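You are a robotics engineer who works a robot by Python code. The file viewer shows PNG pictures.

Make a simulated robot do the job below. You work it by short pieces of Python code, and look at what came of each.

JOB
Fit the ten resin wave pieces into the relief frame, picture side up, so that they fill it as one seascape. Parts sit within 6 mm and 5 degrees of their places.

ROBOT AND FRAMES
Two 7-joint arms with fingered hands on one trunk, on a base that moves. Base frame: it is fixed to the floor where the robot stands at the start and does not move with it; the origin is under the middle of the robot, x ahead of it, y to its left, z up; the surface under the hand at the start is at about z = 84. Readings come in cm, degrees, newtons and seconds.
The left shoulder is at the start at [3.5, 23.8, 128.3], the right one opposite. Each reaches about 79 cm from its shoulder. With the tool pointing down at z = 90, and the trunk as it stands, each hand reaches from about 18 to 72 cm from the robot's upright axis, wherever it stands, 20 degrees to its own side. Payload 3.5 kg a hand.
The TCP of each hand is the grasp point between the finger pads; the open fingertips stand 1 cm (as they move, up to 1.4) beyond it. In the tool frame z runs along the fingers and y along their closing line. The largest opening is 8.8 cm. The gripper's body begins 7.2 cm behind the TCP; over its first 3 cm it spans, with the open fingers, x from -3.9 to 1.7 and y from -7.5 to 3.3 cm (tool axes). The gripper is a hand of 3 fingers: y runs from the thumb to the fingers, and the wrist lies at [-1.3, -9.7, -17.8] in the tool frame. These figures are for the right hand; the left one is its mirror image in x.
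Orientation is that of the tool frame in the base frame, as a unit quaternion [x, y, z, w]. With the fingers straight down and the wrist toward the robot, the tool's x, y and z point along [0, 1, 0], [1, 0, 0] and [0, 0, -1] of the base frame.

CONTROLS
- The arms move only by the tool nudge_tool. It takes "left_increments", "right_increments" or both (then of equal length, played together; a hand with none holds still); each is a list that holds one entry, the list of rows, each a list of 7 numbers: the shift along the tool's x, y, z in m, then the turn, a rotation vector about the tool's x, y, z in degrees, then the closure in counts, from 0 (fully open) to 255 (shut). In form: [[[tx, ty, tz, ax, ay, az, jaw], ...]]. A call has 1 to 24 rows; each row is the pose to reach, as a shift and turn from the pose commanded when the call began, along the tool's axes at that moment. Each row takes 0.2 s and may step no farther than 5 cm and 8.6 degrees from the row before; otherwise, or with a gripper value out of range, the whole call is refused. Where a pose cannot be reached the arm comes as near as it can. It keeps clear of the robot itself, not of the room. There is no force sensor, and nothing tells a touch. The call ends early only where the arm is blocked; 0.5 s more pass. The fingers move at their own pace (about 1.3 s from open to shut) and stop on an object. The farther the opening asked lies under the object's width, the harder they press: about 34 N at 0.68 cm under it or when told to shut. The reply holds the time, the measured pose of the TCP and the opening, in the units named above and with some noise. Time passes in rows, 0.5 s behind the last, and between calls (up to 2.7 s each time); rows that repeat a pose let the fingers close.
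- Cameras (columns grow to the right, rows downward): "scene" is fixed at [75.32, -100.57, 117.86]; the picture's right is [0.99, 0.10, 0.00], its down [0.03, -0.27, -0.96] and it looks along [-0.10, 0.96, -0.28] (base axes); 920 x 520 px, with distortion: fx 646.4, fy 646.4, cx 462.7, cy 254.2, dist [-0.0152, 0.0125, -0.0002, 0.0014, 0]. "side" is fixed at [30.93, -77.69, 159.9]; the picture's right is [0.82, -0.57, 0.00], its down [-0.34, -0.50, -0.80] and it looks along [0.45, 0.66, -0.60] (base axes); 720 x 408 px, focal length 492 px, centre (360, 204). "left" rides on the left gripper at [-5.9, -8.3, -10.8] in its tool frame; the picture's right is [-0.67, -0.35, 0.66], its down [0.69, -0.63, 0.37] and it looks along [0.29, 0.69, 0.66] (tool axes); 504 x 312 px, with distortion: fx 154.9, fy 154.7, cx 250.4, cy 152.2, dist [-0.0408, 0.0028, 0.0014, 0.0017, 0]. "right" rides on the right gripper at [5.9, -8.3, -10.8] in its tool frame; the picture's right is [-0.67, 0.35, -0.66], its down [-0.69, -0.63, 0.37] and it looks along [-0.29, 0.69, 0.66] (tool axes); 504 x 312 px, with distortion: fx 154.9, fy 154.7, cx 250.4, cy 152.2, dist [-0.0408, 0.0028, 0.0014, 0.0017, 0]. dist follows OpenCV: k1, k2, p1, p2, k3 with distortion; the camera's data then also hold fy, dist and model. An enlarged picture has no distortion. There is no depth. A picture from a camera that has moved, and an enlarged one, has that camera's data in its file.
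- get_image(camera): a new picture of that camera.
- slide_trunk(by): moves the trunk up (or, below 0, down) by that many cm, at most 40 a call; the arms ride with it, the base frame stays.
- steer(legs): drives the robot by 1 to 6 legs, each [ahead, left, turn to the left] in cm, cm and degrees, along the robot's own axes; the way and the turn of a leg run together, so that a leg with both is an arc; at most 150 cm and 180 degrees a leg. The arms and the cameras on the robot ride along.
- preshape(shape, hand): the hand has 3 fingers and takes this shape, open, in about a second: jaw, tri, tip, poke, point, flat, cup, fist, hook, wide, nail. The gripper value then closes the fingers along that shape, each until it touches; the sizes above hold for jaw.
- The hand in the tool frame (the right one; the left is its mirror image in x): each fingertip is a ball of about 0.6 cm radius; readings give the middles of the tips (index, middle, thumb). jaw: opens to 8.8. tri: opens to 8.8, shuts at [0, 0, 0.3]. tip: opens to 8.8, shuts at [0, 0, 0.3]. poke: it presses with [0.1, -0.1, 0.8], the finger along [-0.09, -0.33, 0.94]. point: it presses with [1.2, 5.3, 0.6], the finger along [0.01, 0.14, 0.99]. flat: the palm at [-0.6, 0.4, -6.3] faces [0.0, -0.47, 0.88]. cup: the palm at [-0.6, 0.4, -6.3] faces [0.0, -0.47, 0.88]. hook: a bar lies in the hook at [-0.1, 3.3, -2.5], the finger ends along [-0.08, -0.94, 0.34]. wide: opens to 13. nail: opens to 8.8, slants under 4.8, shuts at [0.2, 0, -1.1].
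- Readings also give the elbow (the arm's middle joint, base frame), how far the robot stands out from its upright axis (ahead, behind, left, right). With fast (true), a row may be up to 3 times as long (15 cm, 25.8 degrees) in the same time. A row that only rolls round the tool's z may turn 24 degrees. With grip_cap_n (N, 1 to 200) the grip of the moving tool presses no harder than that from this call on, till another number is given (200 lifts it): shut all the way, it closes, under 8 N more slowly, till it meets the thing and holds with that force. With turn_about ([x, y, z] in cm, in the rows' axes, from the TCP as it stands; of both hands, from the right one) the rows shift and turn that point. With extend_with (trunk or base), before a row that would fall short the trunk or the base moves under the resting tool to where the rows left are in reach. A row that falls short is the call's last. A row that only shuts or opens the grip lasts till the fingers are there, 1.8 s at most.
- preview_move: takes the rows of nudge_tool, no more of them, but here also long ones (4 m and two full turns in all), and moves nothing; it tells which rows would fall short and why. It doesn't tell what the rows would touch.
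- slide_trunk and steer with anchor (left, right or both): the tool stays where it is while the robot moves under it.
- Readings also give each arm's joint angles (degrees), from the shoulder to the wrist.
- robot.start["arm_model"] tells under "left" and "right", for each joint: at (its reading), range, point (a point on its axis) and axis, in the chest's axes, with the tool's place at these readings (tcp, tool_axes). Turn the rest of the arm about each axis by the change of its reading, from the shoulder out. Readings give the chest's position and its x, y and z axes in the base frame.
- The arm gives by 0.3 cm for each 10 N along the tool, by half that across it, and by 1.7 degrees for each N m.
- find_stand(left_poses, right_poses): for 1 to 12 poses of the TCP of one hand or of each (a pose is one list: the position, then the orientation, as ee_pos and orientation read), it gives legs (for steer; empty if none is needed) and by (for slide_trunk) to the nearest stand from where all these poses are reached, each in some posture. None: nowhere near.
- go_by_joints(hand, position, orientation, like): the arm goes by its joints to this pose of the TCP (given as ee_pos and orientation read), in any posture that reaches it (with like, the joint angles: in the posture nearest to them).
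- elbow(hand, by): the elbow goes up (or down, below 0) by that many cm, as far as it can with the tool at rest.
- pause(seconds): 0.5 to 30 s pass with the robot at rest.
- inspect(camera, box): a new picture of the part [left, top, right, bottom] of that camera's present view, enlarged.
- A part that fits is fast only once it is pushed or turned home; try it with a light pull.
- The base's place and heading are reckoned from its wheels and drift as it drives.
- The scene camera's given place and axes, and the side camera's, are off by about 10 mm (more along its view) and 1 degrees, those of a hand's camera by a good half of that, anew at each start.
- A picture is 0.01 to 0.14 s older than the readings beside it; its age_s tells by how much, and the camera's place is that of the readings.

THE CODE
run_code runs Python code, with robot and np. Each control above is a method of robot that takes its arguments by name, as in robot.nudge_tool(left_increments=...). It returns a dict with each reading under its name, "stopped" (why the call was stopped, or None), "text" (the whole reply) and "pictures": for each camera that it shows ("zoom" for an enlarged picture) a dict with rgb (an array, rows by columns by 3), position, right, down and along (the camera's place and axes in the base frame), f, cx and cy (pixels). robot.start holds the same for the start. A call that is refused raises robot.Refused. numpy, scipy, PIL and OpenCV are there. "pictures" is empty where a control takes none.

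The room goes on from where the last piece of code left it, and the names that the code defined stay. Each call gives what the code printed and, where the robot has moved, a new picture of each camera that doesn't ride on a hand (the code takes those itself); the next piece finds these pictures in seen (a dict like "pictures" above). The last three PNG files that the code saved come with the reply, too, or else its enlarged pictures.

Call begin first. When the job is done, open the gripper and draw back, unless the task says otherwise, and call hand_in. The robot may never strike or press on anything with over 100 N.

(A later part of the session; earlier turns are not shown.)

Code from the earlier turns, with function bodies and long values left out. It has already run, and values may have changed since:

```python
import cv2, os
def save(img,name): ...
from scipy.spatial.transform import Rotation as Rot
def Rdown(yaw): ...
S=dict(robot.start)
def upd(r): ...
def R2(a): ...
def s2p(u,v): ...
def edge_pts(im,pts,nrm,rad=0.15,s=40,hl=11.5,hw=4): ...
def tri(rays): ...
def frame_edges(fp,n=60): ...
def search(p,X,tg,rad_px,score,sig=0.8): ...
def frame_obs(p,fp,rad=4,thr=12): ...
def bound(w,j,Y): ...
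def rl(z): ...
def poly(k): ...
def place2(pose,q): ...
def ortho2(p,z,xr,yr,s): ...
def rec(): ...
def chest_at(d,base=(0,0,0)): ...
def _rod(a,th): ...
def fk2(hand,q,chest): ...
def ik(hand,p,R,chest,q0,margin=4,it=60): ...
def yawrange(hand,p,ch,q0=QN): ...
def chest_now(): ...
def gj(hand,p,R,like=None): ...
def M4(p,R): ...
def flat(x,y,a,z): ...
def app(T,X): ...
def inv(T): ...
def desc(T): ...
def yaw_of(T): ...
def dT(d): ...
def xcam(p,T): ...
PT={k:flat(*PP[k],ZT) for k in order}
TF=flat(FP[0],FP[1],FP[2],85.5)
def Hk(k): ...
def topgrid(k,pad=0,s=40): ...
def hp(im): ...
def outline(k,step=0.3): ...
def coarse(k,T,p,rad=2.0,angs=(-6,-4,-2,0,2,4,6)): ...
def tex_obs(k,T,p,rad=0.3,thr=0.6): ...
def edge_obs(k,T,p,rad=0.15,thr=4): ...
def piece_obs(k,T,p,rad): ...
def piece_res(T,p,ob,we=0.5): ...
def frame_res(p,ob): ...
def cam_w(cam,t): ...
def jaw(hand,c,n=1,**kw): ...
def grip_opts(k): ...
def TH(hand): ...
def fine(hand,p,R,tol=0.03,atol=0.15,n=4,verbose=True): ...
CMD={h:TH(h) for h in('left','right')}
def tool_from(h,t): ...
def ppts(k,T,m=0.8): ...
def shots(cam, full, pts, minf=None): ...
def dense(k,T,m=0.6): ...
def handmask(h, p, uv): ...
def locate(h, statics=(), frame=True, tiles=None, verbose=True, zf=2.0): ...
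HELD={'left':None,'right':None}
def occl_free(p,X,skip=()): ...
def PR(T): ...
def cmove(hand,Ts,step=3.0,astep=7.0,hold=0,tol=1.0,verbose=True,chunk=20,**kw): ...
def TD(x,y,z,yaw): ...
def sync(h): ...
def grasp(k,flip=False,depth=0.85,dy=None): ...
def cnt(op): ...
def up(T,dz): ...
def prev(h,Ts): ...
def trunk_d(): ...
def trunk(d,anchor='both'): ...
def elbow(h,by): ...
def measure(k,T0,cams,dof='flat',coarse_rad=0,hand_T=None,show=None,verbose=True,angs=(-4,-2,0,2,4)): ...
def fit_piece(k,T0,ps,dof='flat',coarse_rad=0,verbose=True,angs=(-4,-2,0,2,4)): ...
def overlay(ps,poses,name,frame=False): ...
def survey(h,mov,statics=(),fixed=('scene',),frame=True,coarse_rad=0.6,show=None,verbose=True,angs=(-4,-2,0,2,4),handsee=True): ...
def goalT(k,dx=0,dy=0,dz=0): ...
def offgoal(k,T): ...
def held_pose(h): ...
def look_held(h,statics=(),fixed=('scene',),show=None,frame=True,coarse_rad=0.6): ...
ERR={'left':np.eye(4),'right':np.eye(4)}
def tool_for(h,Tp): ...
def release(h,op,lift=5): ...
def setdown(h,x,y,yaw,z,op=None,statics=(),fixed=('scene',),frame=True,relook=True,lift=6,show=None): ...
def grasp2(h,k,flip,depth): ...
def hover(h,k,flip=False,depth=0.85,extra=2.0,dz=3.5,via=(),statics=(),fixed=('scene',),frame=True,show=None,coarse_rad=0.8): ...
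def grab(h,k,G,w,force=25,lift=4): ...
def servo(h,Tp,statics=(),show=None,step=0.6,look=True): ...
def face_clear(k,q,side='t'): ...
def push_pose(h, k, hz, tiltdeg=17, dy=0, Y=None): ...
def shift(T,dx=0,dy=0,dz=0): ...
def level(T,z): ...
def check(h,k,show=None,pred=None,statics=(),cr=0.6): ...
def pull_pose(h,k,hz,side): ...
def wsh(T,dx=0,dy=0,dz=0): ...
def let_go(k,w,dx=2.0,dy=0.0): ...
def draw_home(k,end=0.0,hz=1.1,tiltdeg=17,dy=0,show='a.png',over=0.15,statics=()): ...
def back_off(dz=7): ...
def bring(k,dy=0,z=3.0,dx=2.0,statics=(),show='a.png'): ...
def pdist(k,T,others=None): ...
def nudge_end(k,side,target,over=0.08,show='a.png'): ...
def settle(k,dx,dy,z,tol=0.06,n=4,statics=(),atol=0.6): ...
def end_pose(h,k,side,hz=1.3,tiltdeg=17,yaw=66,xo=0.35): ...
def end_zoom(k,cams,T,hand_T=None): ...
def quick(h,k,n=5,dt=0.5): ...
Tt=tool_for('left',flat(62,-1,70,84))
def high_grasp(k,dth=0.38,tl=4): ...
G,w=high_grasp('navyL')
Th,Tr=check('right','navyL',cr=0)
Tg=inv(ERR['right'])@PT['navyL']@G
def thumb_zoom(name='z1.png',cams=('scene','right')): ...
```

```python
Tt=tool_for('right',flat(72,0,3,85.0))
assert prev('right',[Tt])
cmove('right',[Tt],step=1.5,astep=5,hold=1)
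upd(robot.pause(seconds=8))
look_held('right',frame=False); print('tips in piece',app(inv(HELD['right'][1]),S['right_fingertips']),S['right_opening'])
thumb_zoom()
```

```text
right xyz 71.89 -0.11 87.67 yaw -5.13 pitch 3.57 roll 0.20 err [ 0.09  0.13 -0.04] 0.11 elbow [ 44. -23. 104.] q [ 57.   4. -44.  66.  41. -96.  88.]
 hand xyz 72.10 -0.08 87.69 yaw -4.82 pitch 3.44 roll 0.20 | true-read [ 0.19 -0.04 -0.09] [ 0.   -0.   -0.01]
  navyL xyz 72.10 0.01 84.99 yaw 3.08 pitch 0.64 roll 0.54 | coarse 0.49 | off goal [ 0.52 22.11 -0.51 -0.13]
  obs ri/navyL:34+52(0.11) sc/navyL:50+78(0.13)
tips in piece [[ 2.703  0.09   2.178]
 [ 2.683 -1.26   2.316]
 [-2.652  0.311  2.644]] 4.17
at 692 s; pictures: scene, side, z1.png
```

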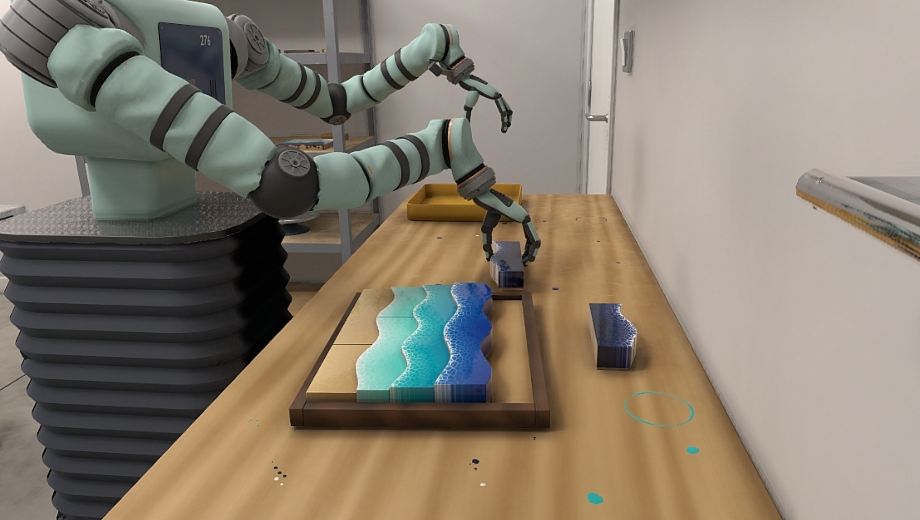

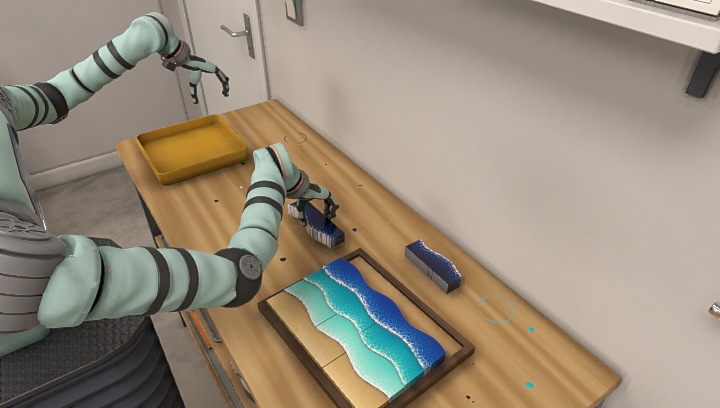

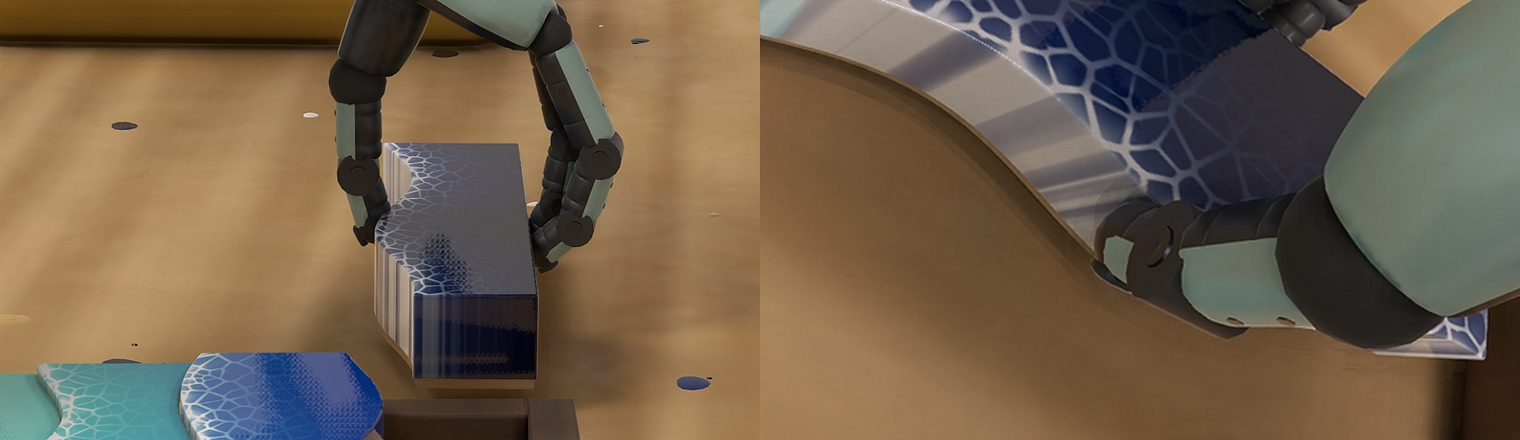

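```python
def navyT(k,dx,dy,z,pitch=4): return goalT(k,dx,dy,z)@M4([0,0,0],Rot.from_euler('y',pitch,degrees=True))
ERR['right']=np.eye(4)
Tt=tool_for('right',navyT('navyL',-0.1,-0.1,3.4))
T1=up(CMD['right'],Tt[2,3]-CMD['right'][2,3]+0.4)
assert prev('right',[T1,up(Tt,0.4),Tt,up(Tt,-3)])
cmove('right',[T1,up(Tt,0.4),Tt],step=1.5,hold=2)
look_held('right',show='a.png'); print('tips in piece',app(inv(HELD['right'][1]),S['right_fingertips']),S['right_opening'])
_=survey(None,{'blueS':(PT['blueS'],'flat'),'blueL':(PT['blueL'],'flat')},fixed=('scene','side'),coarse_rad=0)
```

```text
right xyz 72.89 -22.26 91.60 yaw -4.76 pitch 6.69 roll -0.81 err [ 0.11 -0.15 -0.19] 0.27 elbow [ 42. -39. 104.] q [  46.   32.  -30.   88.   60. -102.   73.]
 hand xyz 73.05 -22.47 91.46 yaw -4.77 pitch 6.87 roll -0.77 | true-read [ 0.13 -0.11 -0.02] [-0.01 -0.   -0.01]
  navyL xyz 72.86 -22.42 88.77 yaw 2.19 pitch 4.35 roll -0.19 | coarse 0.44 | off goal [ 0.02 -0.32  3.27 -1.02]
  obs ri/frame:0+25(0.16) ri/frame:0+11(2.86) ri/navyL:34+52(0.09) sc/navyL:63+79(0.13)
tips in piece [[ 2.72   0.129  2.172]
 [ 2.732 -1.263  2.145]
 [-2.639  0.255  2.623]] 4.17
  blueS xyz 67.65 -19.35 85.50 yaw 3.23 pitch 0.00 roll 0.00 | coarse 0.00 | off goal [-0.34 -0.02  0.    0.26]
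  blueL xyz 68.54 -34.04 85.50 yaw 3.63 pitch 0.00 roll 0.00 | coarse 0.00 | off goal [-0.26  0.15  0.    0.07]
  obs sc/blueS:33+27(0.12) sc/blueL:79+90(0.14) si/blueS:21+42(0.13) si/blueL:81+86(0.12)
at 697 s; pictures: scene, side, a.png
```

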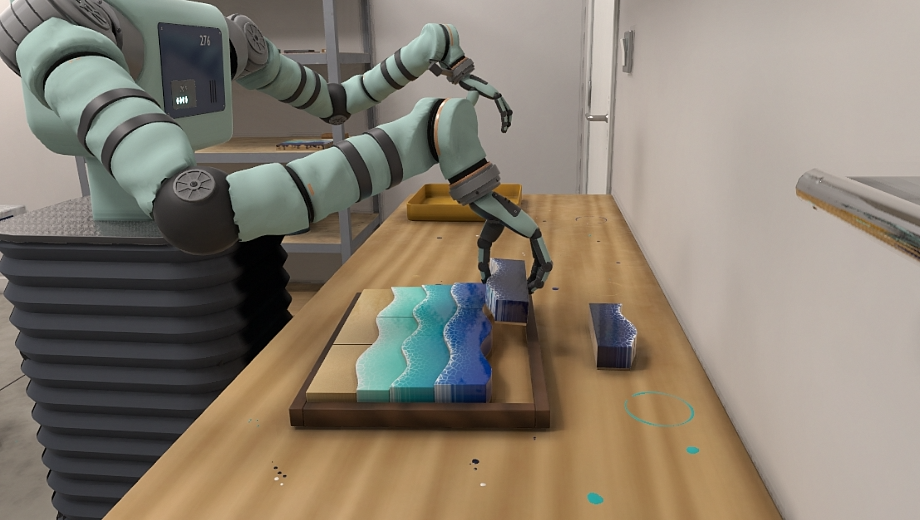

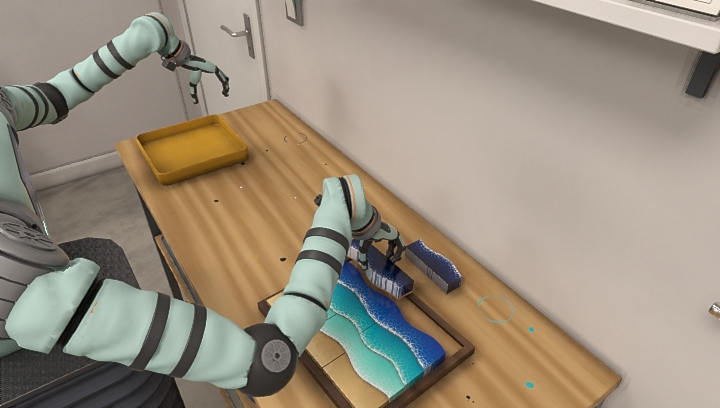

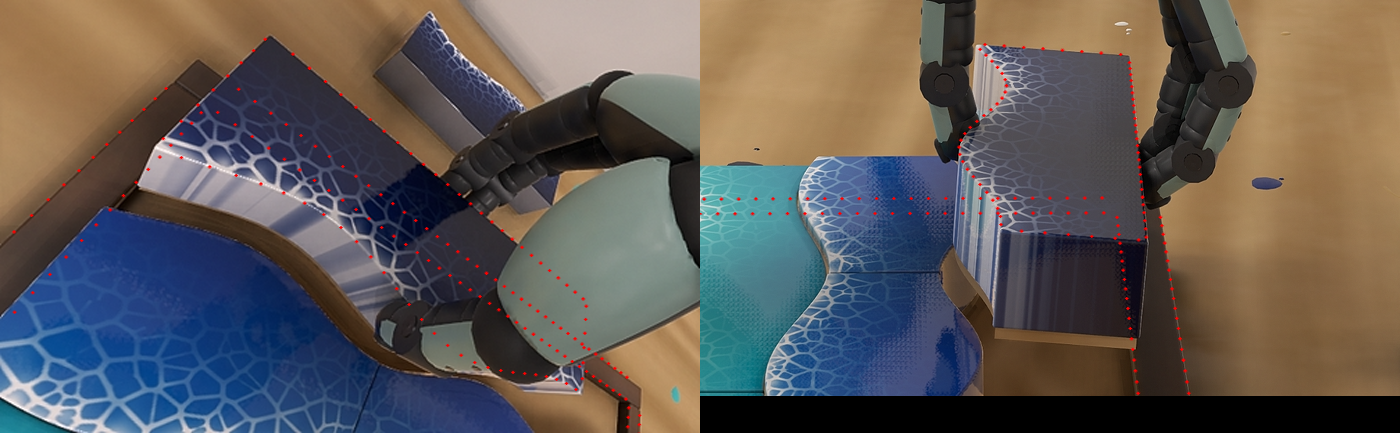

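```python
servo('right',navyT('navyL',0.05,-0.08,3.0))
servo('right',navyT('navyL',0.0,-0.08,1.3),statics=['blueS'])
servo('right',navyT('navyL',-0.15,-0.06,1.1),statics=['blueS'],show='a.png')
print('tips in piece',app(inv(HELD['right'][1]),S['right_fingertips']),S['right_opening'])
```

```text
hand xyz 73.08 -22.21 91.26 yaw -3.78 pitch 6.33 roll -0.74 | true-read [ 0.24 -0.07  0.03] [-0.    0.02 -0.1 ]
  navyL xyz 72.91 -22.15 88.57 yaw 3.18 pitch 3.92 roll -0.20 | coarse 0.00 | off goal [ 0.08 -0.06  3.07 -0.03]
  obs ri/frame:0+25(0.10) ri/frame:0+11(3.71) ri/frame:0+4(0.26) ri/navyL:33+52(0.09) sc/navyL:63+79(0.11)
 hand xyz 72.89 -22.19 89.43 yaw -3.71 pitch 6.58 roll -0.28 | true-read [ 0.19 -0.16  0.03] [0.   0.02 0.05]
  navyL xyz 72.71 -22.11 86.73 yaw 3.21 pitch 4.16 roll 0.35 | coarse 0.00 | off goal [-0.12 -0.01  1.23 -0.01]
  obs ri/frame:0+19(0.04) ri/frame:0+7(3.24) ri/frame:0+7(0.06) ri/blueS:38+42(0.13) ri/navyL:33+52(0.12) sc/navyL:63+78(0.13)
 hand xyz 72.87 -22.23 89.30 yaw -3.75 pitch 6.62 roll -0.74 | true-read [ 0.18 -0.09  0.1 ] [0.01 0.   0.08]
  navyL xyz 72.68 -22.17 86.61 yaw 3.20 pitch 4.22 roll -0.17 | coarse 0.00 | off goal [-0.15 -0.07  1.11 -0.02]
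  obs ri/frame:0+24(0.02) ri/frame:0+6(3.40) ri/frame:0+7(0.01) ri/blueS:38+41(0.16) ri/navyL:33+52(0.12) sc/navyL:63+78(0.13)
tips in piece [[ 2.723  0.121  2.172]
 [ 2.735 -1.27   2.146]
 [-2.637  0.246  2.611]] 4.17
at 699 s; pictures: scene, side, a.png
```

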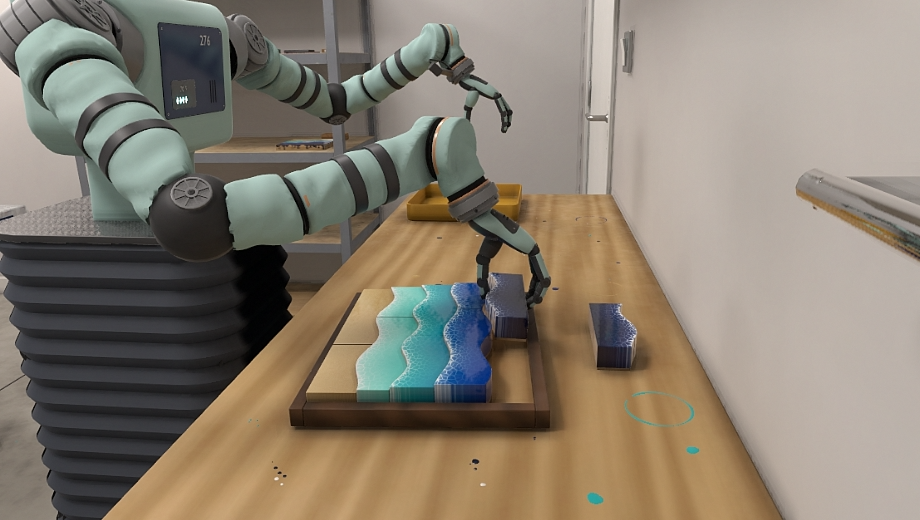

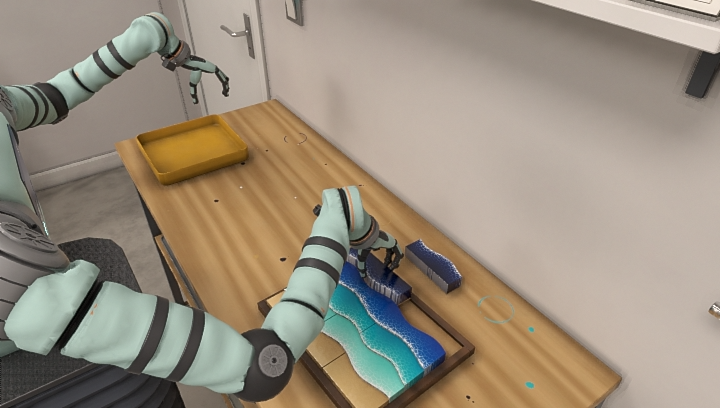

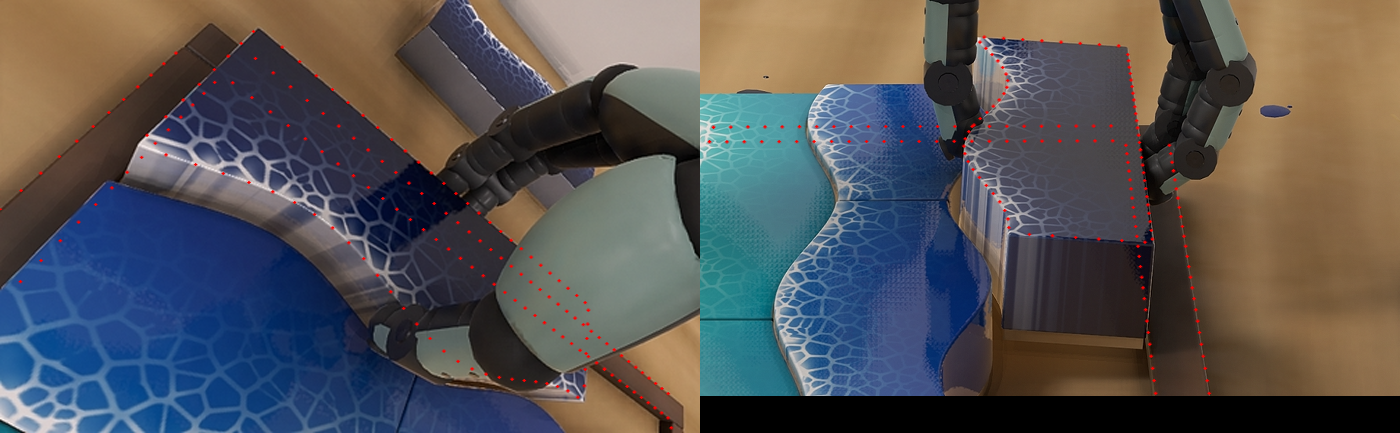

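```python
servo('right',navyT('navyL',-0.17,-0.05,0.62),statics=['blueS'])
print('tips in frame',app(inv(TF)@ERR['right']@CMD['right'],S['right_fingertips']))
thumb_zoom()
```

```text
hand xyz 72.83 -22.29 88.88 yaw -3.74 pitch 6.24 roll -0.85 | true-read [ 0.14 -0.14 -0.04] [0.01 0.02 0.06]
  navyL xyz 72.66 -22.24 86.19 yaw 3.24 pitch 3.77 roll -0.36 | coarse 0.00 | off goal [-0.17 -0.14  0.69  0.03]
  obs ri/frame:0+20(0.01) ri/frame:0+4(3.39) ri/frame:0+7(0.01) ri/blueS:38+37(0.12) ri/navyL:33+52(0.11) sc/navyL:63+78(0.12)
tips in frame [[11.761  6.931  2.679]
 [11.772  5.539  2.659]
 [ 6.443  7.058  3.477]]
at 699 s; pictures: scene, side, z1.png
```

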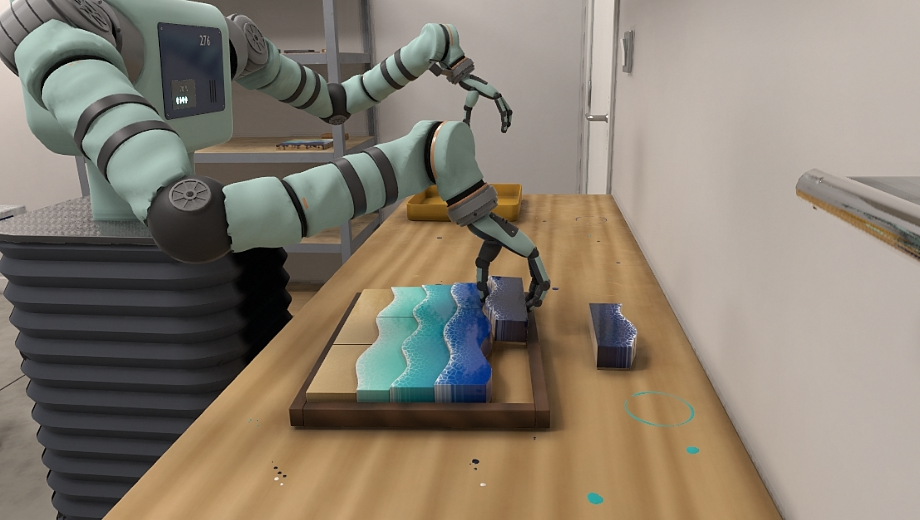

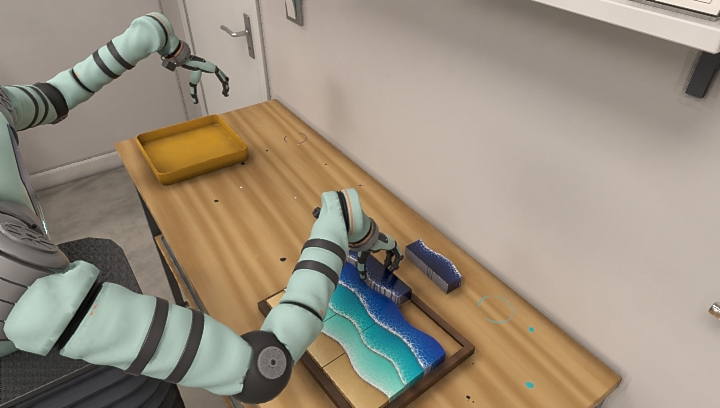

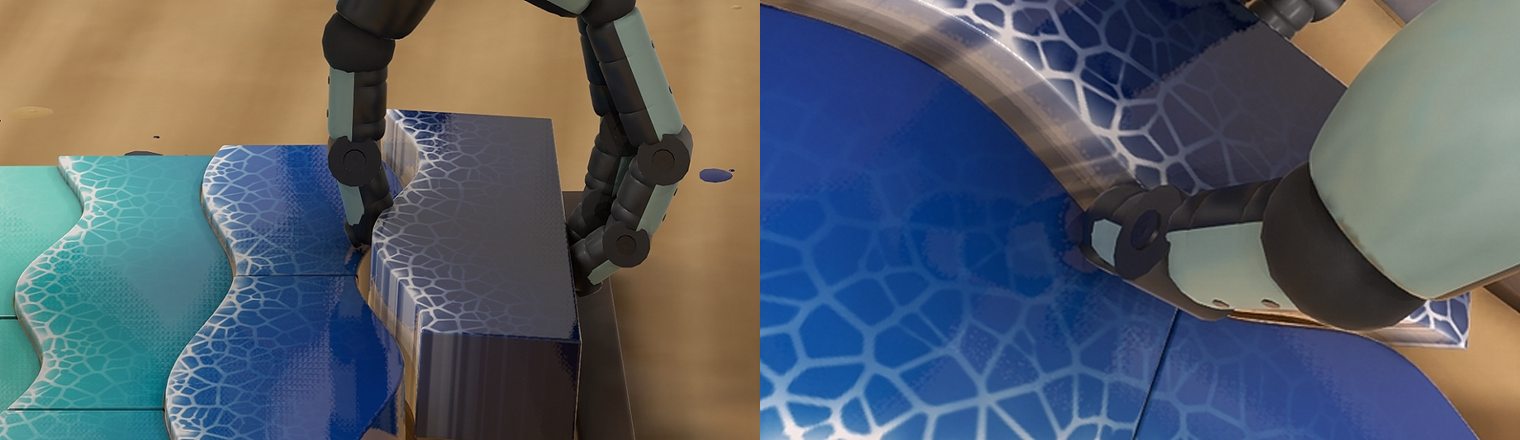

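```python
cmove('right',[shift(CMD['right'],0,0.1,0)],hold=1)
look_held('right',coarse_rad=0)
release('right',w+0.7,lift=4)
sync('right'); PT['navyL']=goalT('navyL',-0.15,-0.05)
Th,Tr,Tk=survey('right',{'navyL':(PT['navyL'],'full')},statics=['blueS'],fixed=('scene','side'),show='a.png'); ERR['right']=Th@inv(Tr)
```

```text
right xyz 72.68 -22.05 88.91 yaw -3.80 pitch 6.22 roll -0.86 err [ 0.15 -0.02 -0.14] 0.19 elbow [ 41. -38. 103.] q [ 44.  32. -32.  86.  56. -96.  70.]
 hand xyz 72.84 -22.22 88.86 yaw -3.77 pitch 6.30 roll -0.83 | true-read [ 0.16 -0.11 -0.05] [-0.01 -0.01  0.01]
  navyL xyz 72.66 -22.19 86.18 yaw 3.72 pitch 3.90 roll -0.33 | coarse 0.00 | off goal [-0.17 -0.09  0.68  0.5 ]
  obs ri/frame:0+23(0.20) ri/frame:0+9(3.18) ri/frame:0+8(0.06) ri/navyL:33+52(0.11) sc/navyL:63+78(0.12)
released 5.42
right xyz 72.68 -22.11 92.91 yaw -3.78 pitch 6.31 roll -0.83 err [ 0.09 -0.12 -0.11] 0.13 elbow [ 42. -39. 105.] q [  46.   33.  -30.   90.   61. -104.   73.]
 hand xyz 72.79 -22.20 92.74 yaw -3.72 pitch 6.07 roll -0.76 | true-read [ 0.13 -0.05  0.01] [ 0.   -0.02  0.05]
  navyL xyz 72.79 -22.28 85.50 yaw 3.00 pitch -0.07 roll -0.01 | coarse 0.82 | off goal [-0.04 -0.18  0.   -0.21]
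  obs ri/frame:0+23(0.05) ri/frame:0+8(3.38) ri/frame:0+28(0.32) ri/blueS:39+43(0.23) ri/navyL:39+60(0.10) sc/navyL:60+79(0.19) si/navyL:52+71(0.08)
at 702 s; pictures: scene, side, a.png
```

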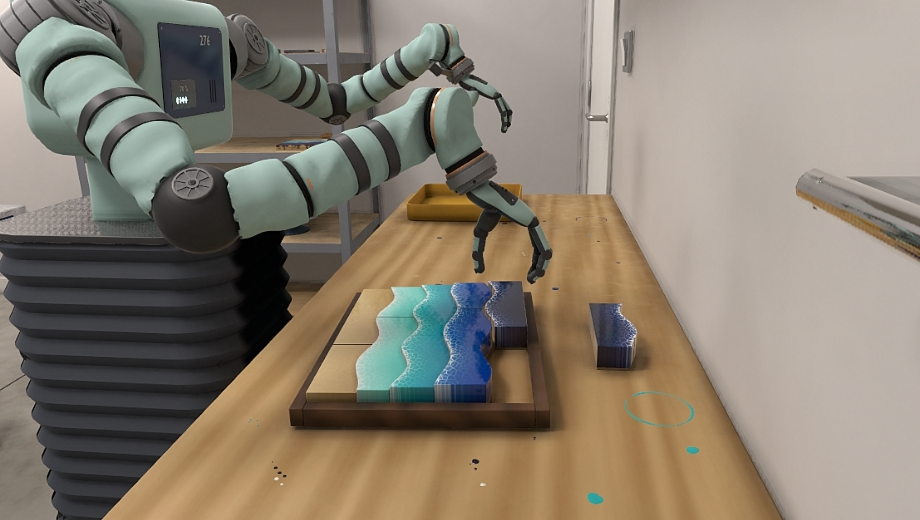

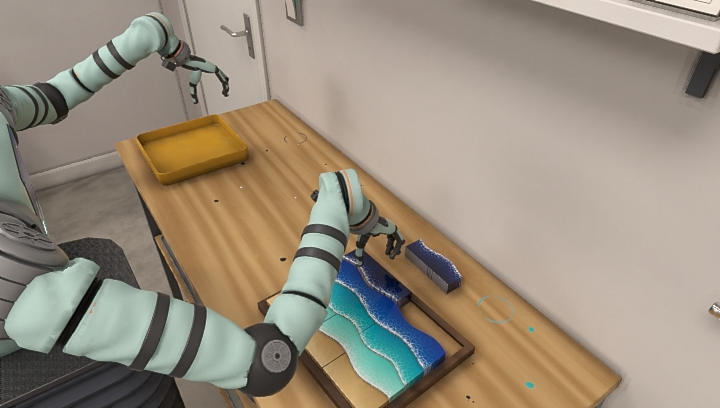

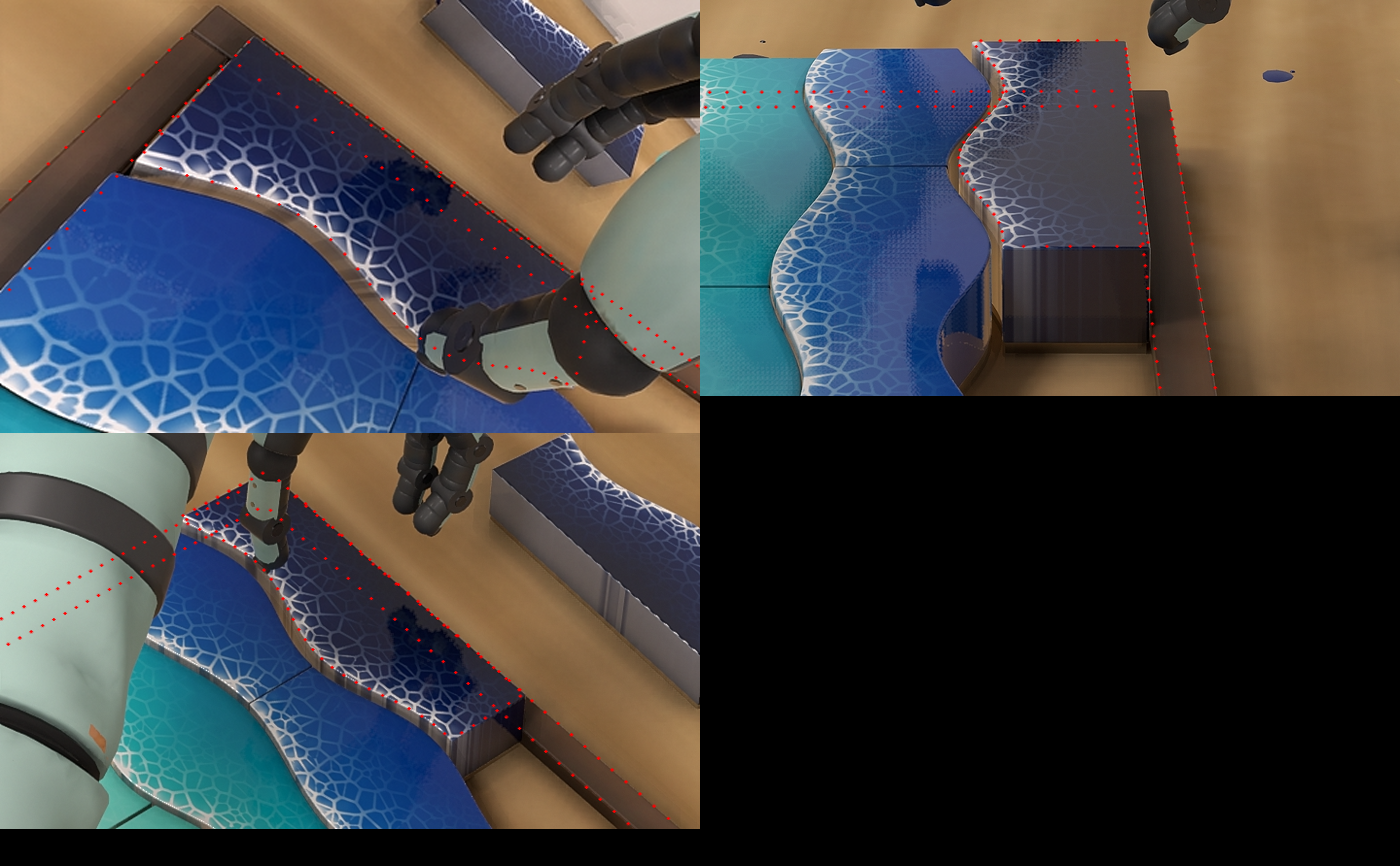

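```python
cmove('right',[up(CMD['right'],2)],verbose=False); jaw('right',0,2)
_ep=end_pose
end_pose=lambda h,k,side:_ep(h,k,side,hz=1.6,xo=0.45)
nudge_end('navyL','r',0.085)
```

```text
tips [[0.69, -8.67, 1.6], [-0.57, -9.14, 1.53], [-3.63, -0.05, 4.64]] clear of near edge 2.327644040906635
right xyz 71.39 -27.55 91.22 yaw -62.98 pitch 16.97 roll 0.06 err [0.17 0.15 0.22] 0.32 elbow [ 43. -36. 104.] q [  48.   27.  -21.   79.   73. -138.  137.]
 hand xyz 71.46 -27.67 91.25 yaw -62.67 pitch 17.22 roll 0.12 | true-read [-0.   -0.33 -0.03] [0.04 0.08 0.  ]
  navyL xyz 72.79 -22.27 85.50 yaw 3.10 pitch -0.07 roll -0.01 | coarse 0.92 | off goal [-0.04 -0.17  0.   -0.11]
  obs ri/frame:0+21(0.25) ri/frame:0+18(0.02) ri/frame:0+24(0.23) ri/navyL:63+70(0.38) sc/navyL:23+68(0.66)
 hand xyz 71.35 -26.82 88.69 yaw -63.26 pitch 17.25 roll -0.09 | true-read [ 0.02 -0.06 -0.02] [-0.01  0.11  0.02]
  navyL xyz 72.79 -21.81 85.50 yaw 3.27 pitch -0.07 roll -0.01 | coarse 0.00 | off goal [-0.01  0.29  0.    0.05]
  obs ri/frame:0+16(0.16) ri/frame:0+33(0.15) ri/navyL:62+63(0.38) sc/navyL:0+62(0.50)
at 715 s; pictures: scene, side, a.png
```

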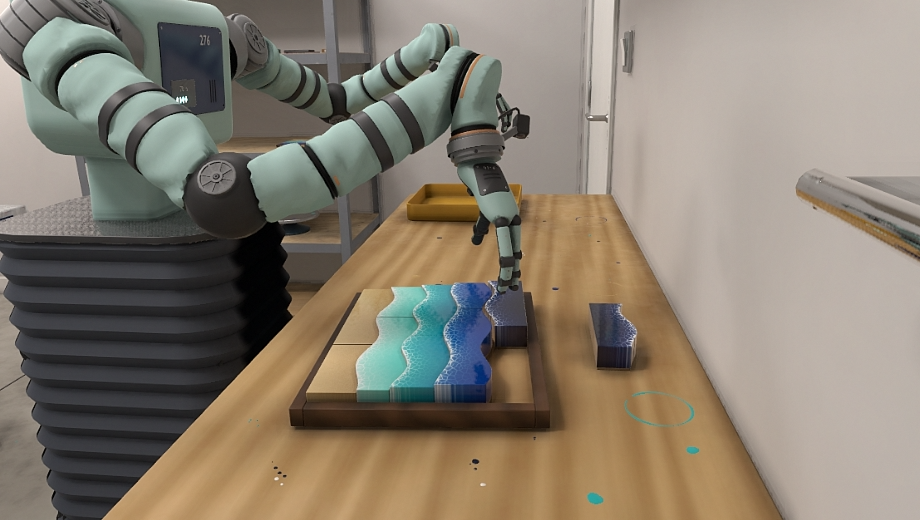

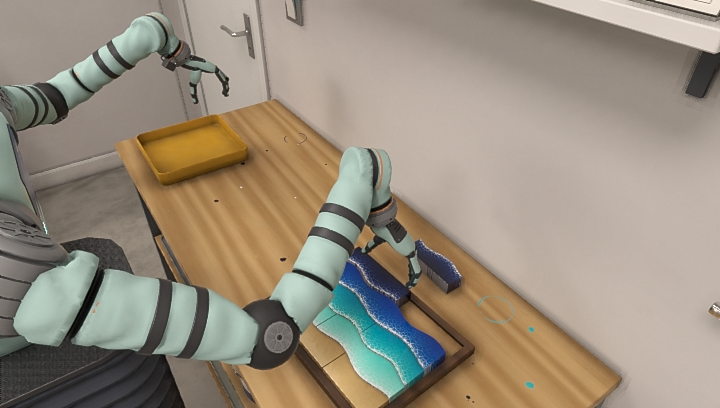

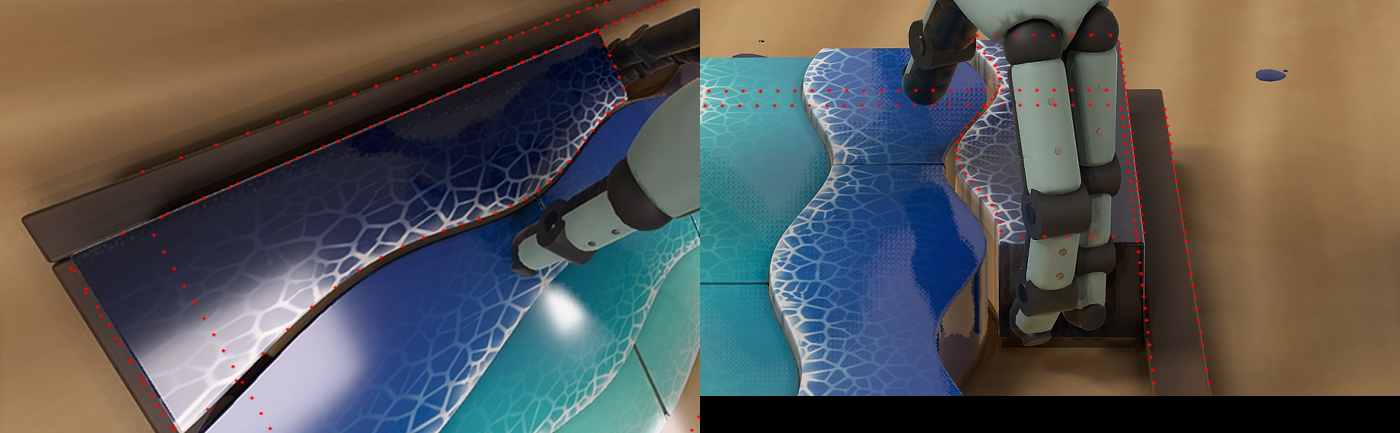

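```python
cmove('right',[TD(72,-28,101,-30),TD(64,-46,108,0)])
_=survey(None,{'navyL':(goalT('navyL',-0.03,0),'flat'),'blueS':(PT['blueS'],'flat'),'blueL':(PT['blueL'],'flat')},fixed=('scene','side'),coarse_rad=0.5)
```

```text
right xyz 64.00 -46.00 108.00 yaw 0.00 pitch 0.00 roll 0.00 err [-0.11 -0.14  0.03] 0.23 elbow [ 30. -53. 110.] q [  26.   62.   10.  106.   94. -110.   51.]
  navyL xyz 72.77 -22.05 85.50 yaw 3.23 pitch 0.00 roll 0.00 | coarse 0.85 | off goal [-0.05  0.05  0.    0.02]
  blueS xyz 67.64 -19.35 85.50 yaw 3.18 pitch 0.00 roll 0.00 | coarse 0.85 | off goal [-0.35 -0.02  0.    0.2 ]
  blueL xyz 68.54 -34.04 85.50 yaw 3.62 pitch 0.00 roll 0.00 | coarse 0.87 | off goal [-0.26  0.15  0.    0.06]
  obs sc/navyL:60+79(0.19) sc/blueS:38+48(0.12) sc/blueL:81+91(0.14) si/navyL:20+14(0.09) si/blueS:0+3(3.29) si/blueL:53+55(0.09)
at 718 s; pictures: scene, side, 1557_zoom.png, 1558_zoom.png, 1559_zoom.png
```

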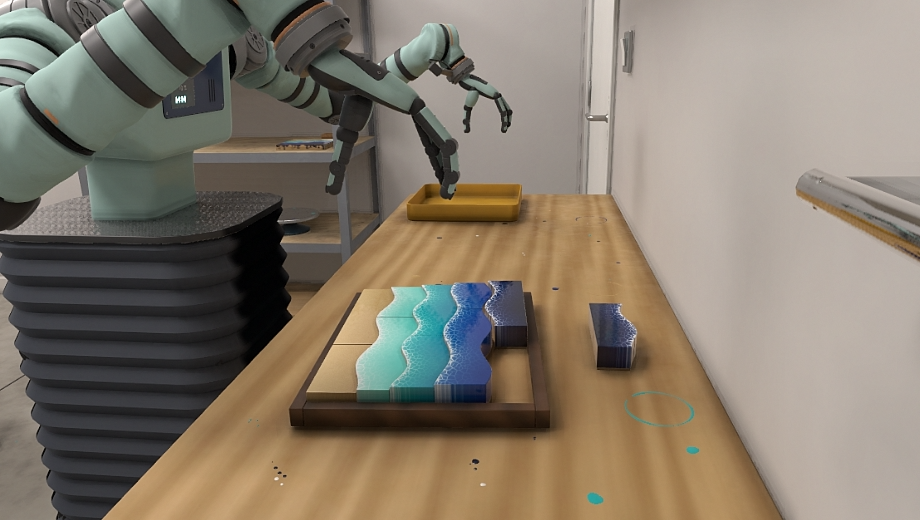

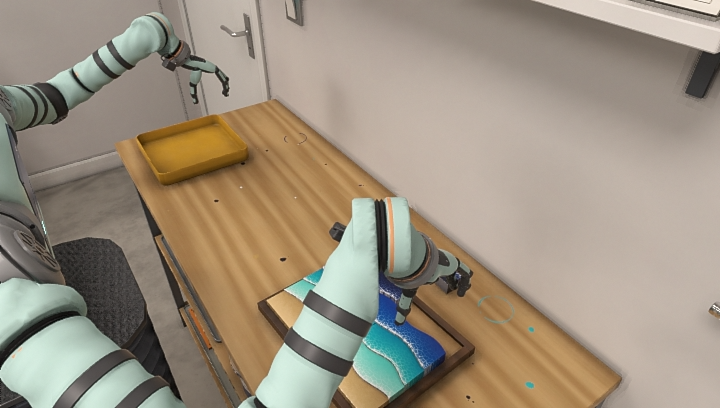

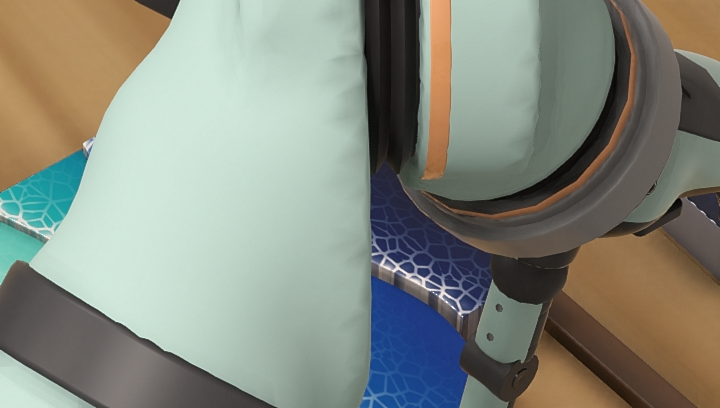

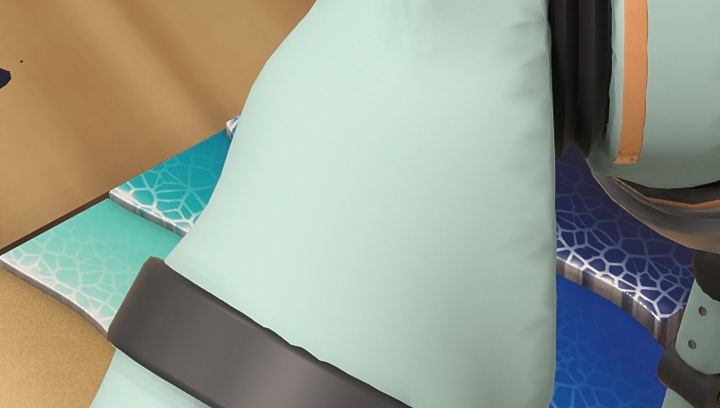

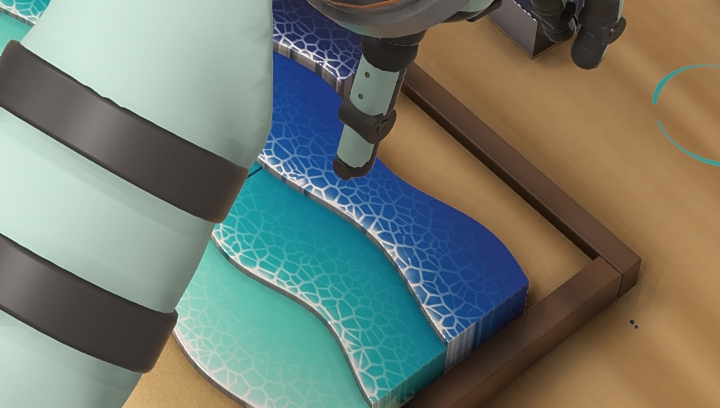

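```python
cmove('right',[TD(78,-30,101,0)])
trunk(-17)
if S['right_elbow'][2]<106: elbow('right',106-S['right_elbow'][2])
ERR['right']=np.eye(4)
G,w=hover('right','navyS',flip=True,depth=1.2,extra=2.0,fixed=('scene',),frame=True,show='a.png')
assert S['right_elbow'][2]>99
end_zoom('navyS',['right','scene'],PT['navyS'])
grab('right','navyS',G,w,force=15,lift=4)
look_held('right',frame=False)
cmove('right',[up(CMD['right'],4)],step=2)
```

```text
right xyz 78.00 -30.00 101.00 yaw 0.00 pitch 0.00 roll 0.00 err [-0.1  -0.14 -0.12] 0.34 elbow [ 43. -41. 108.] q [ 50.  38. -17.  83.  65. -99.  54.]
trunk -17.0 None [] L [66.02, 40.01, 104.24] [ 33.  49. 106.] R [77.9, -30.19, 100.99] [ 48. -42. 101.]
elbow right None [47.18, -46.54, 106.6] [  70.   60.  -29.   94.   90. -107.   71.]
right xyz 85.78 -25.34 89.60 yaw 6.49 pitch 0.00 roll 0.00 err [ 0.03  0.16 -0.11] 0.36 elbow [ 50. -39. 101.] q [ 70.  42. -34.  70.  71. -85.  48.]
 hand xyz 85.87 -25.29 89.58 yaw 6.66 pitch 0.14 roll -0.16 | true-read [ 0.07 -0.08  0.01] [-0.    0.01  0.08]
  navyS xyz 85.41 -25.19 84.00 yaw 179.57 pitch 0.00 roll 0.00 | coarse 0.85 | off goal [ 12.28  11.25  -1.5  176.11]
  obs ri/frame:0+17(0.08) ri/navyS:42+59(0.11) sc/navyS:52+68(0.12)
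right xyz 85.70 -25.25 86.09 yaw 6.44 pitch -0.01 roll 0.00 err [0.1  0.07 0.05] 0.39 elbow [ 50. -39. 100.] q [ 67.  40. -35.  68.  68. -80.  46.]
grip 4.26 expected 4.73 [[0.41, 2.56, 0.34], [-0.92, 2.81, 0.32], [-0.01, -2.85, 0.25]]
right xyz 85.70 -25.25 90.09 yaw 6.44 pitch -0.01 roll 0.00 err [ 0.08 -0.02  0.01] 0.18 elbow [ 50. -40. 101.] q [ 70.  42. -34.  70.  72. -86.  48.]
after lift 4.13
 hand xyz 85.78 -25.40 90.09 yaw 6.62 pitch 0.14 roll -0.08 | true-read [ 0.06 -0.04 -0.09] [-0.01  0.    0.01]
  navyS xyz 85.17 -25.29 88.05 yaw 178.98 pitch -0.34 roll 0.11 | coarse 0.61 | off goal [ 12.04  11.17   2.55 175.52]
  obs ri/navyS:34+45(0.09) sc/navyS:46+61(0.12)
right xyz 85.73 -25.36 94.18 yaw 6.60 pitch 0.13 roll -0.07 err [-0.03 -0.11 -0.13] 0.24 elbow [ 51. -39. 103.] q [ 74.  43. -32.  71.  76. -91.  50.]
at 732 s; pictures: scene, side, a.png, e.png
```

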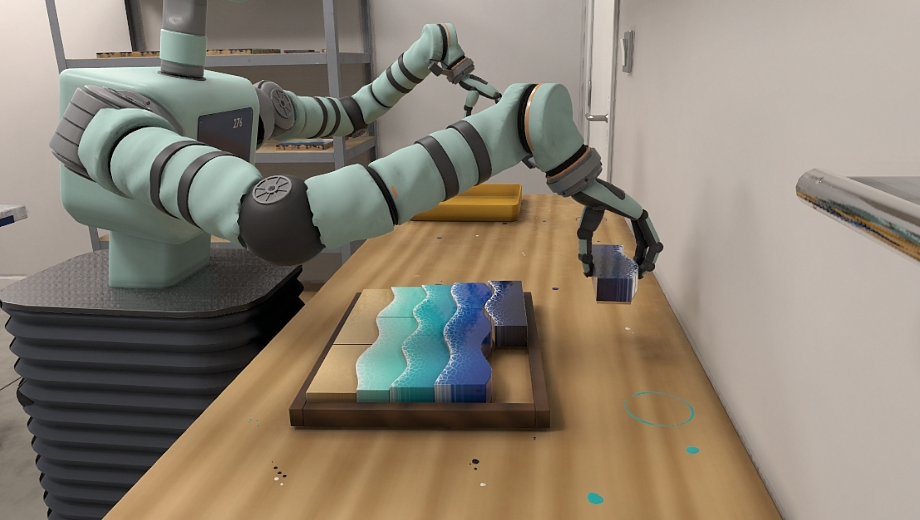

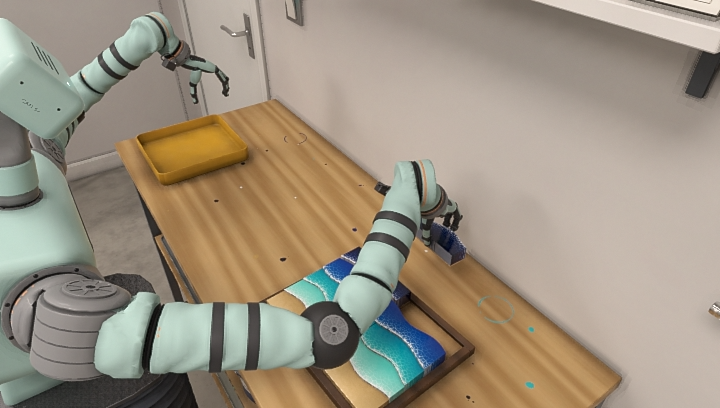

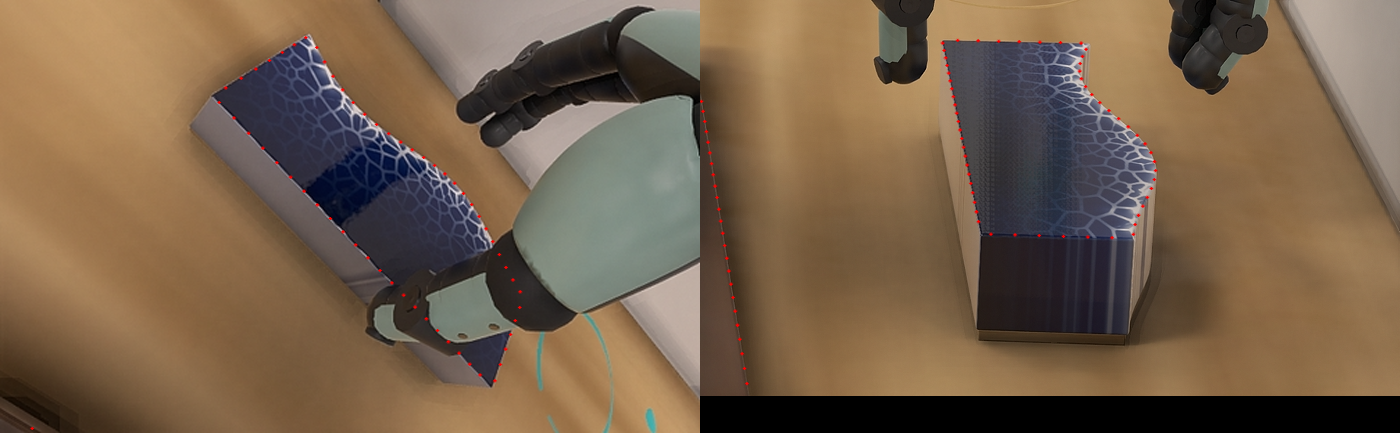

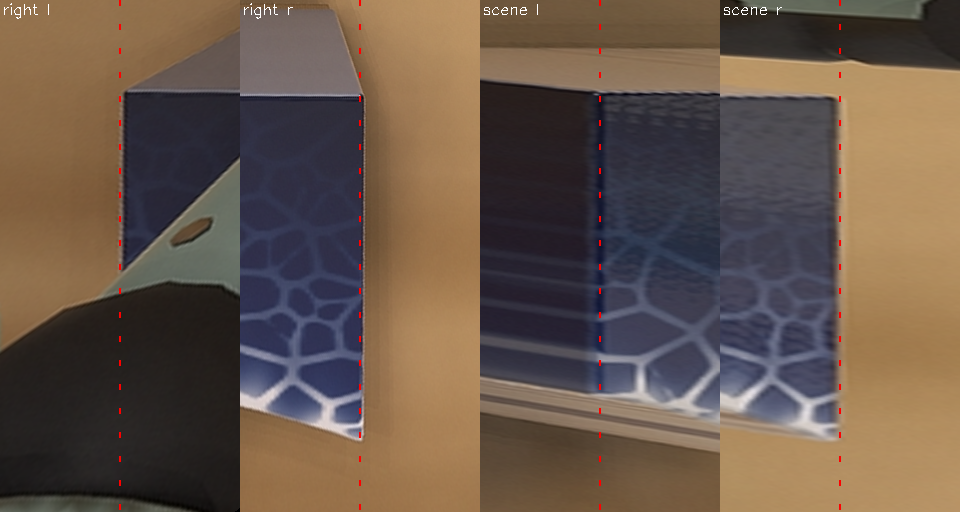

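```python
ERR['right']=np.eye(4)
cmove('right',[TD(82,-8,95,15),TD(70,0,96,45)],step=2.5)
trunk(-8)
Tt=tool_for('right',flat(62,2,-80,84)); print(desc(Tt@inv(TD(0,0,0,0)))); assert prev('right',[TD(64,2,94,80),up(Tt,3),Tt])
cmove('right',[TD(64,2,94,80),up(Tt,3)],step=2.5,hold=1)
look_held('right',frame=False)
setdown('right',62,2,-80,84,relook=False,op=6.6,lift=9)
cmove('right',[TD(66,-15,101,50),TD(64,-46,108,0)],step=3)
sync('left'); ERR['left']=np.eye(4)
G,w=hover('left','navyS',depth=1.2,extra=2.0,via=[TD(66,25,100,-20),TD(63,6,95,-60)],fixed=('scene','side'),frame=False)
grab('left','navyS',G,w,force=15,lift=2.5)
look_held('left',fixed=('scene','side'),frame=False)
print(pdist('navyS',flat(68,2,0,84)))
Tt=tool_for('left',flat(68,2,0,84)); assert prev('left',[up(Tt,2.5),Tt])
cmove('left',[up(Tt,2.5)],step=2)
setdown('left',68,2,0,84,relook=False,op=6.6)
cmove('left',[TD(68,20,99,0),TD(66,42,104,5)],step=3)
```

```text
right xyz 70.00 0.00 96.00 yaw 45.00 pitch 0.00 roll 0.00 err [0.04 0.12 0.03] 0.71 elbow [ 53. -32. 102.] q [  77.   28.  -41.   97.   85. -100.   55.]
trunk -8.0 None [] L [65.96, 40.1, 104.0] [ 31.  47. 109.] R [70.06, 0.13, 96.0] [ 48. -31. 107.]
xyz 62.00 2.61 86.04 yaw 107.64 pitch -0.21 roll -0.02
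right xyz 62.00 2.61 89.04 yaw 107.64 pitch -0.21 roll -0.02 err [ 0.11 -0.24  0.15] 0.37 elbow [ 47. -28. 105.] q [ 61.  16. -46.  73. 108. -92. -28.]
 hand xyz 61.96 2.54 89.21 yaw 107.50 pitch -0.30 roll 0.16 | true-read [-0.16  0.06  0.05] [ 0.01 -0.02  0.02]
  navyS xyz 61.97 1.93 87.16 yaw -79.58 pitch 0.80 roll 0.74 | coarse 0.62 | off goal [ -9.6   39.64   1.66 -83.04]
  obs ri/navyS:36+43(0.08) sc/navyS:44+64(0.21)
right xyz 62.18 2.59 87.20 yaw 107.07 pitch 0.41 roll 1.02 err [ 0.11 -0.23 -0.01] 0.44 elbow [ 47. -28. 104.] q [ 60.  15. -47.  69. 107. -91. -30.]
right xyz 62.18 2.59 86.00 yaw 107.07 pitch 0.41 roll 1.02 err [-0.11 -0.12  0.  ] 0.32 elbow [ 47. -27. 103.] q [ 59.  14. -47.  68. 106. -90. -32.]
released 6.86
right xyz 62.18 2.59 95.00 yaw 107.07 pitch 0.41 roll 1.02 err [-0.01 -0.02 -0.05] 0.34 elbow [ 49. -28. 107.] q [ 67.  19. -46.  76. 115. -96. -20.]
right xyz 64.00 -46.00 108.00 yaw 0.00 pitch 0.00 roll 0.00 err [-0.04 -0.09  0.11] 0.4 elbow [ 27. -56. 122.] q [ 29.  93. -14. 106. 101. -75.  48.]
left xyz 62.07 2.39 89.60 yaw -73.05 pitch 0.00 roll 0.00 err [0.14 0.25 0.14] 0.36 elbow [40. 31. 99.] q [ 40.  27. -30. 100.  88. -94.   4.]
 hand xyz 62.15 2.38 89.53 yaw -73.21 pitch 0.23 roll -0.09 | true-read [-0.15  0.07  0.03] [-0.04  0.01  0.03]
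  navyS xyz 62.03 1.93 84.00 yaw -79.28 pitch 0.00 roll 0.00 | coarse 0.67 | off goal [ -9.53  39.64  -1.5  -82.74]
  obs le/navyS:36+51(0.24) sc/navyS:53+69(0.18) si/navyS:37+68(0.11)
left xyz 62.25 2.25 86.07 yaw -72.36 pitch 0.03 roll 0.02 err [-0.07  0.14  0.15] 0.29 elbow [39. 30. 97.] q [ 37.  25. -30.  97.  83. -91.  -1.]
grip 4.27 expected 4.73 [[-0.51, 2.55, 0.34], [0.86, 2.85, 0.36], [0.01, -2.81, 0.32]]
left xyz 62.25 2.25 88.57 yaw -72.36 pitch 0.03 roll 0.02 err [0.02 0.2  0.12] 0.29 elbow [40. 30. 98.] q [ 39.  26. -30. 100.  86. -93.   3.]
after lift 4.15
 hand xyz 62.22 2.31 88.64 yaw -72.24 pitch -0.27 roll 0.05 | true-read [-0.16 -0.09  0.1 ] [-0.02 -0.01 -0.01]
  navyS xyz 62.16 2.11 86.51 yaw -78.54 pitch -0.13 roll 0.26 | coarse 0.58 | off goal [ -9.4   39.81   1.01 -82.  ]
  obs le/navyS:32+41(0.23) sc/navyS:34+63(0.24) si/navyS:36+61(0.12)
{'frame': 8.0, 'navyL': 9.4, 'blueS': 9.5}
left xyz 67.99 2.20 88.53 yaw 6.30 pitch -0.10 roll -0.17 err [-0.2   0.16  0.21] 0.25 elbow [40. 23. 96.] q [  41.   12.  -34.   97.   40. -115.   88.]
left xyz 67.99 2.20 87.23 yaw 6.30 pitch -0.10 roll -0.17 err [-0.11 -0.03  0.22] 0.49 elbow [40. 23. 96.] q [  40.   12.  -35.   96.   38. -112.   88.]
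left xyz 67.99 2.20 86.03 yaw 6.30 pitch -0.10 roll -0.17 err [-0.11  0.09  0.14] 0.43 elbow [40. 23. 96.] q [  40.   12.  -36.   95.   37. -109.   87.]
released 6.7
left xyz 67.99 2.20 92.03 yaw 6.30 pitch -0.10 roll -0.17 err [-0.12 -0.1   0.26] 0.41 elbow [41. 23. 98.] q [  44.   12.  -32.  100.   46. -123.   92.]
left xyz 66.00 42.00 104.00 yaw 5.00 pitch 0.00 roll 0.00 err [-0.37  0.04  0.32] 0.37 elbow [ 34.  43. 104.] q [  29.   51.   16.  102.   86. -120.   51.]
at 772 s; pictures: scene, side, 1616_zoom.png, 1617_zoom.png, 1618_zoom.png
```

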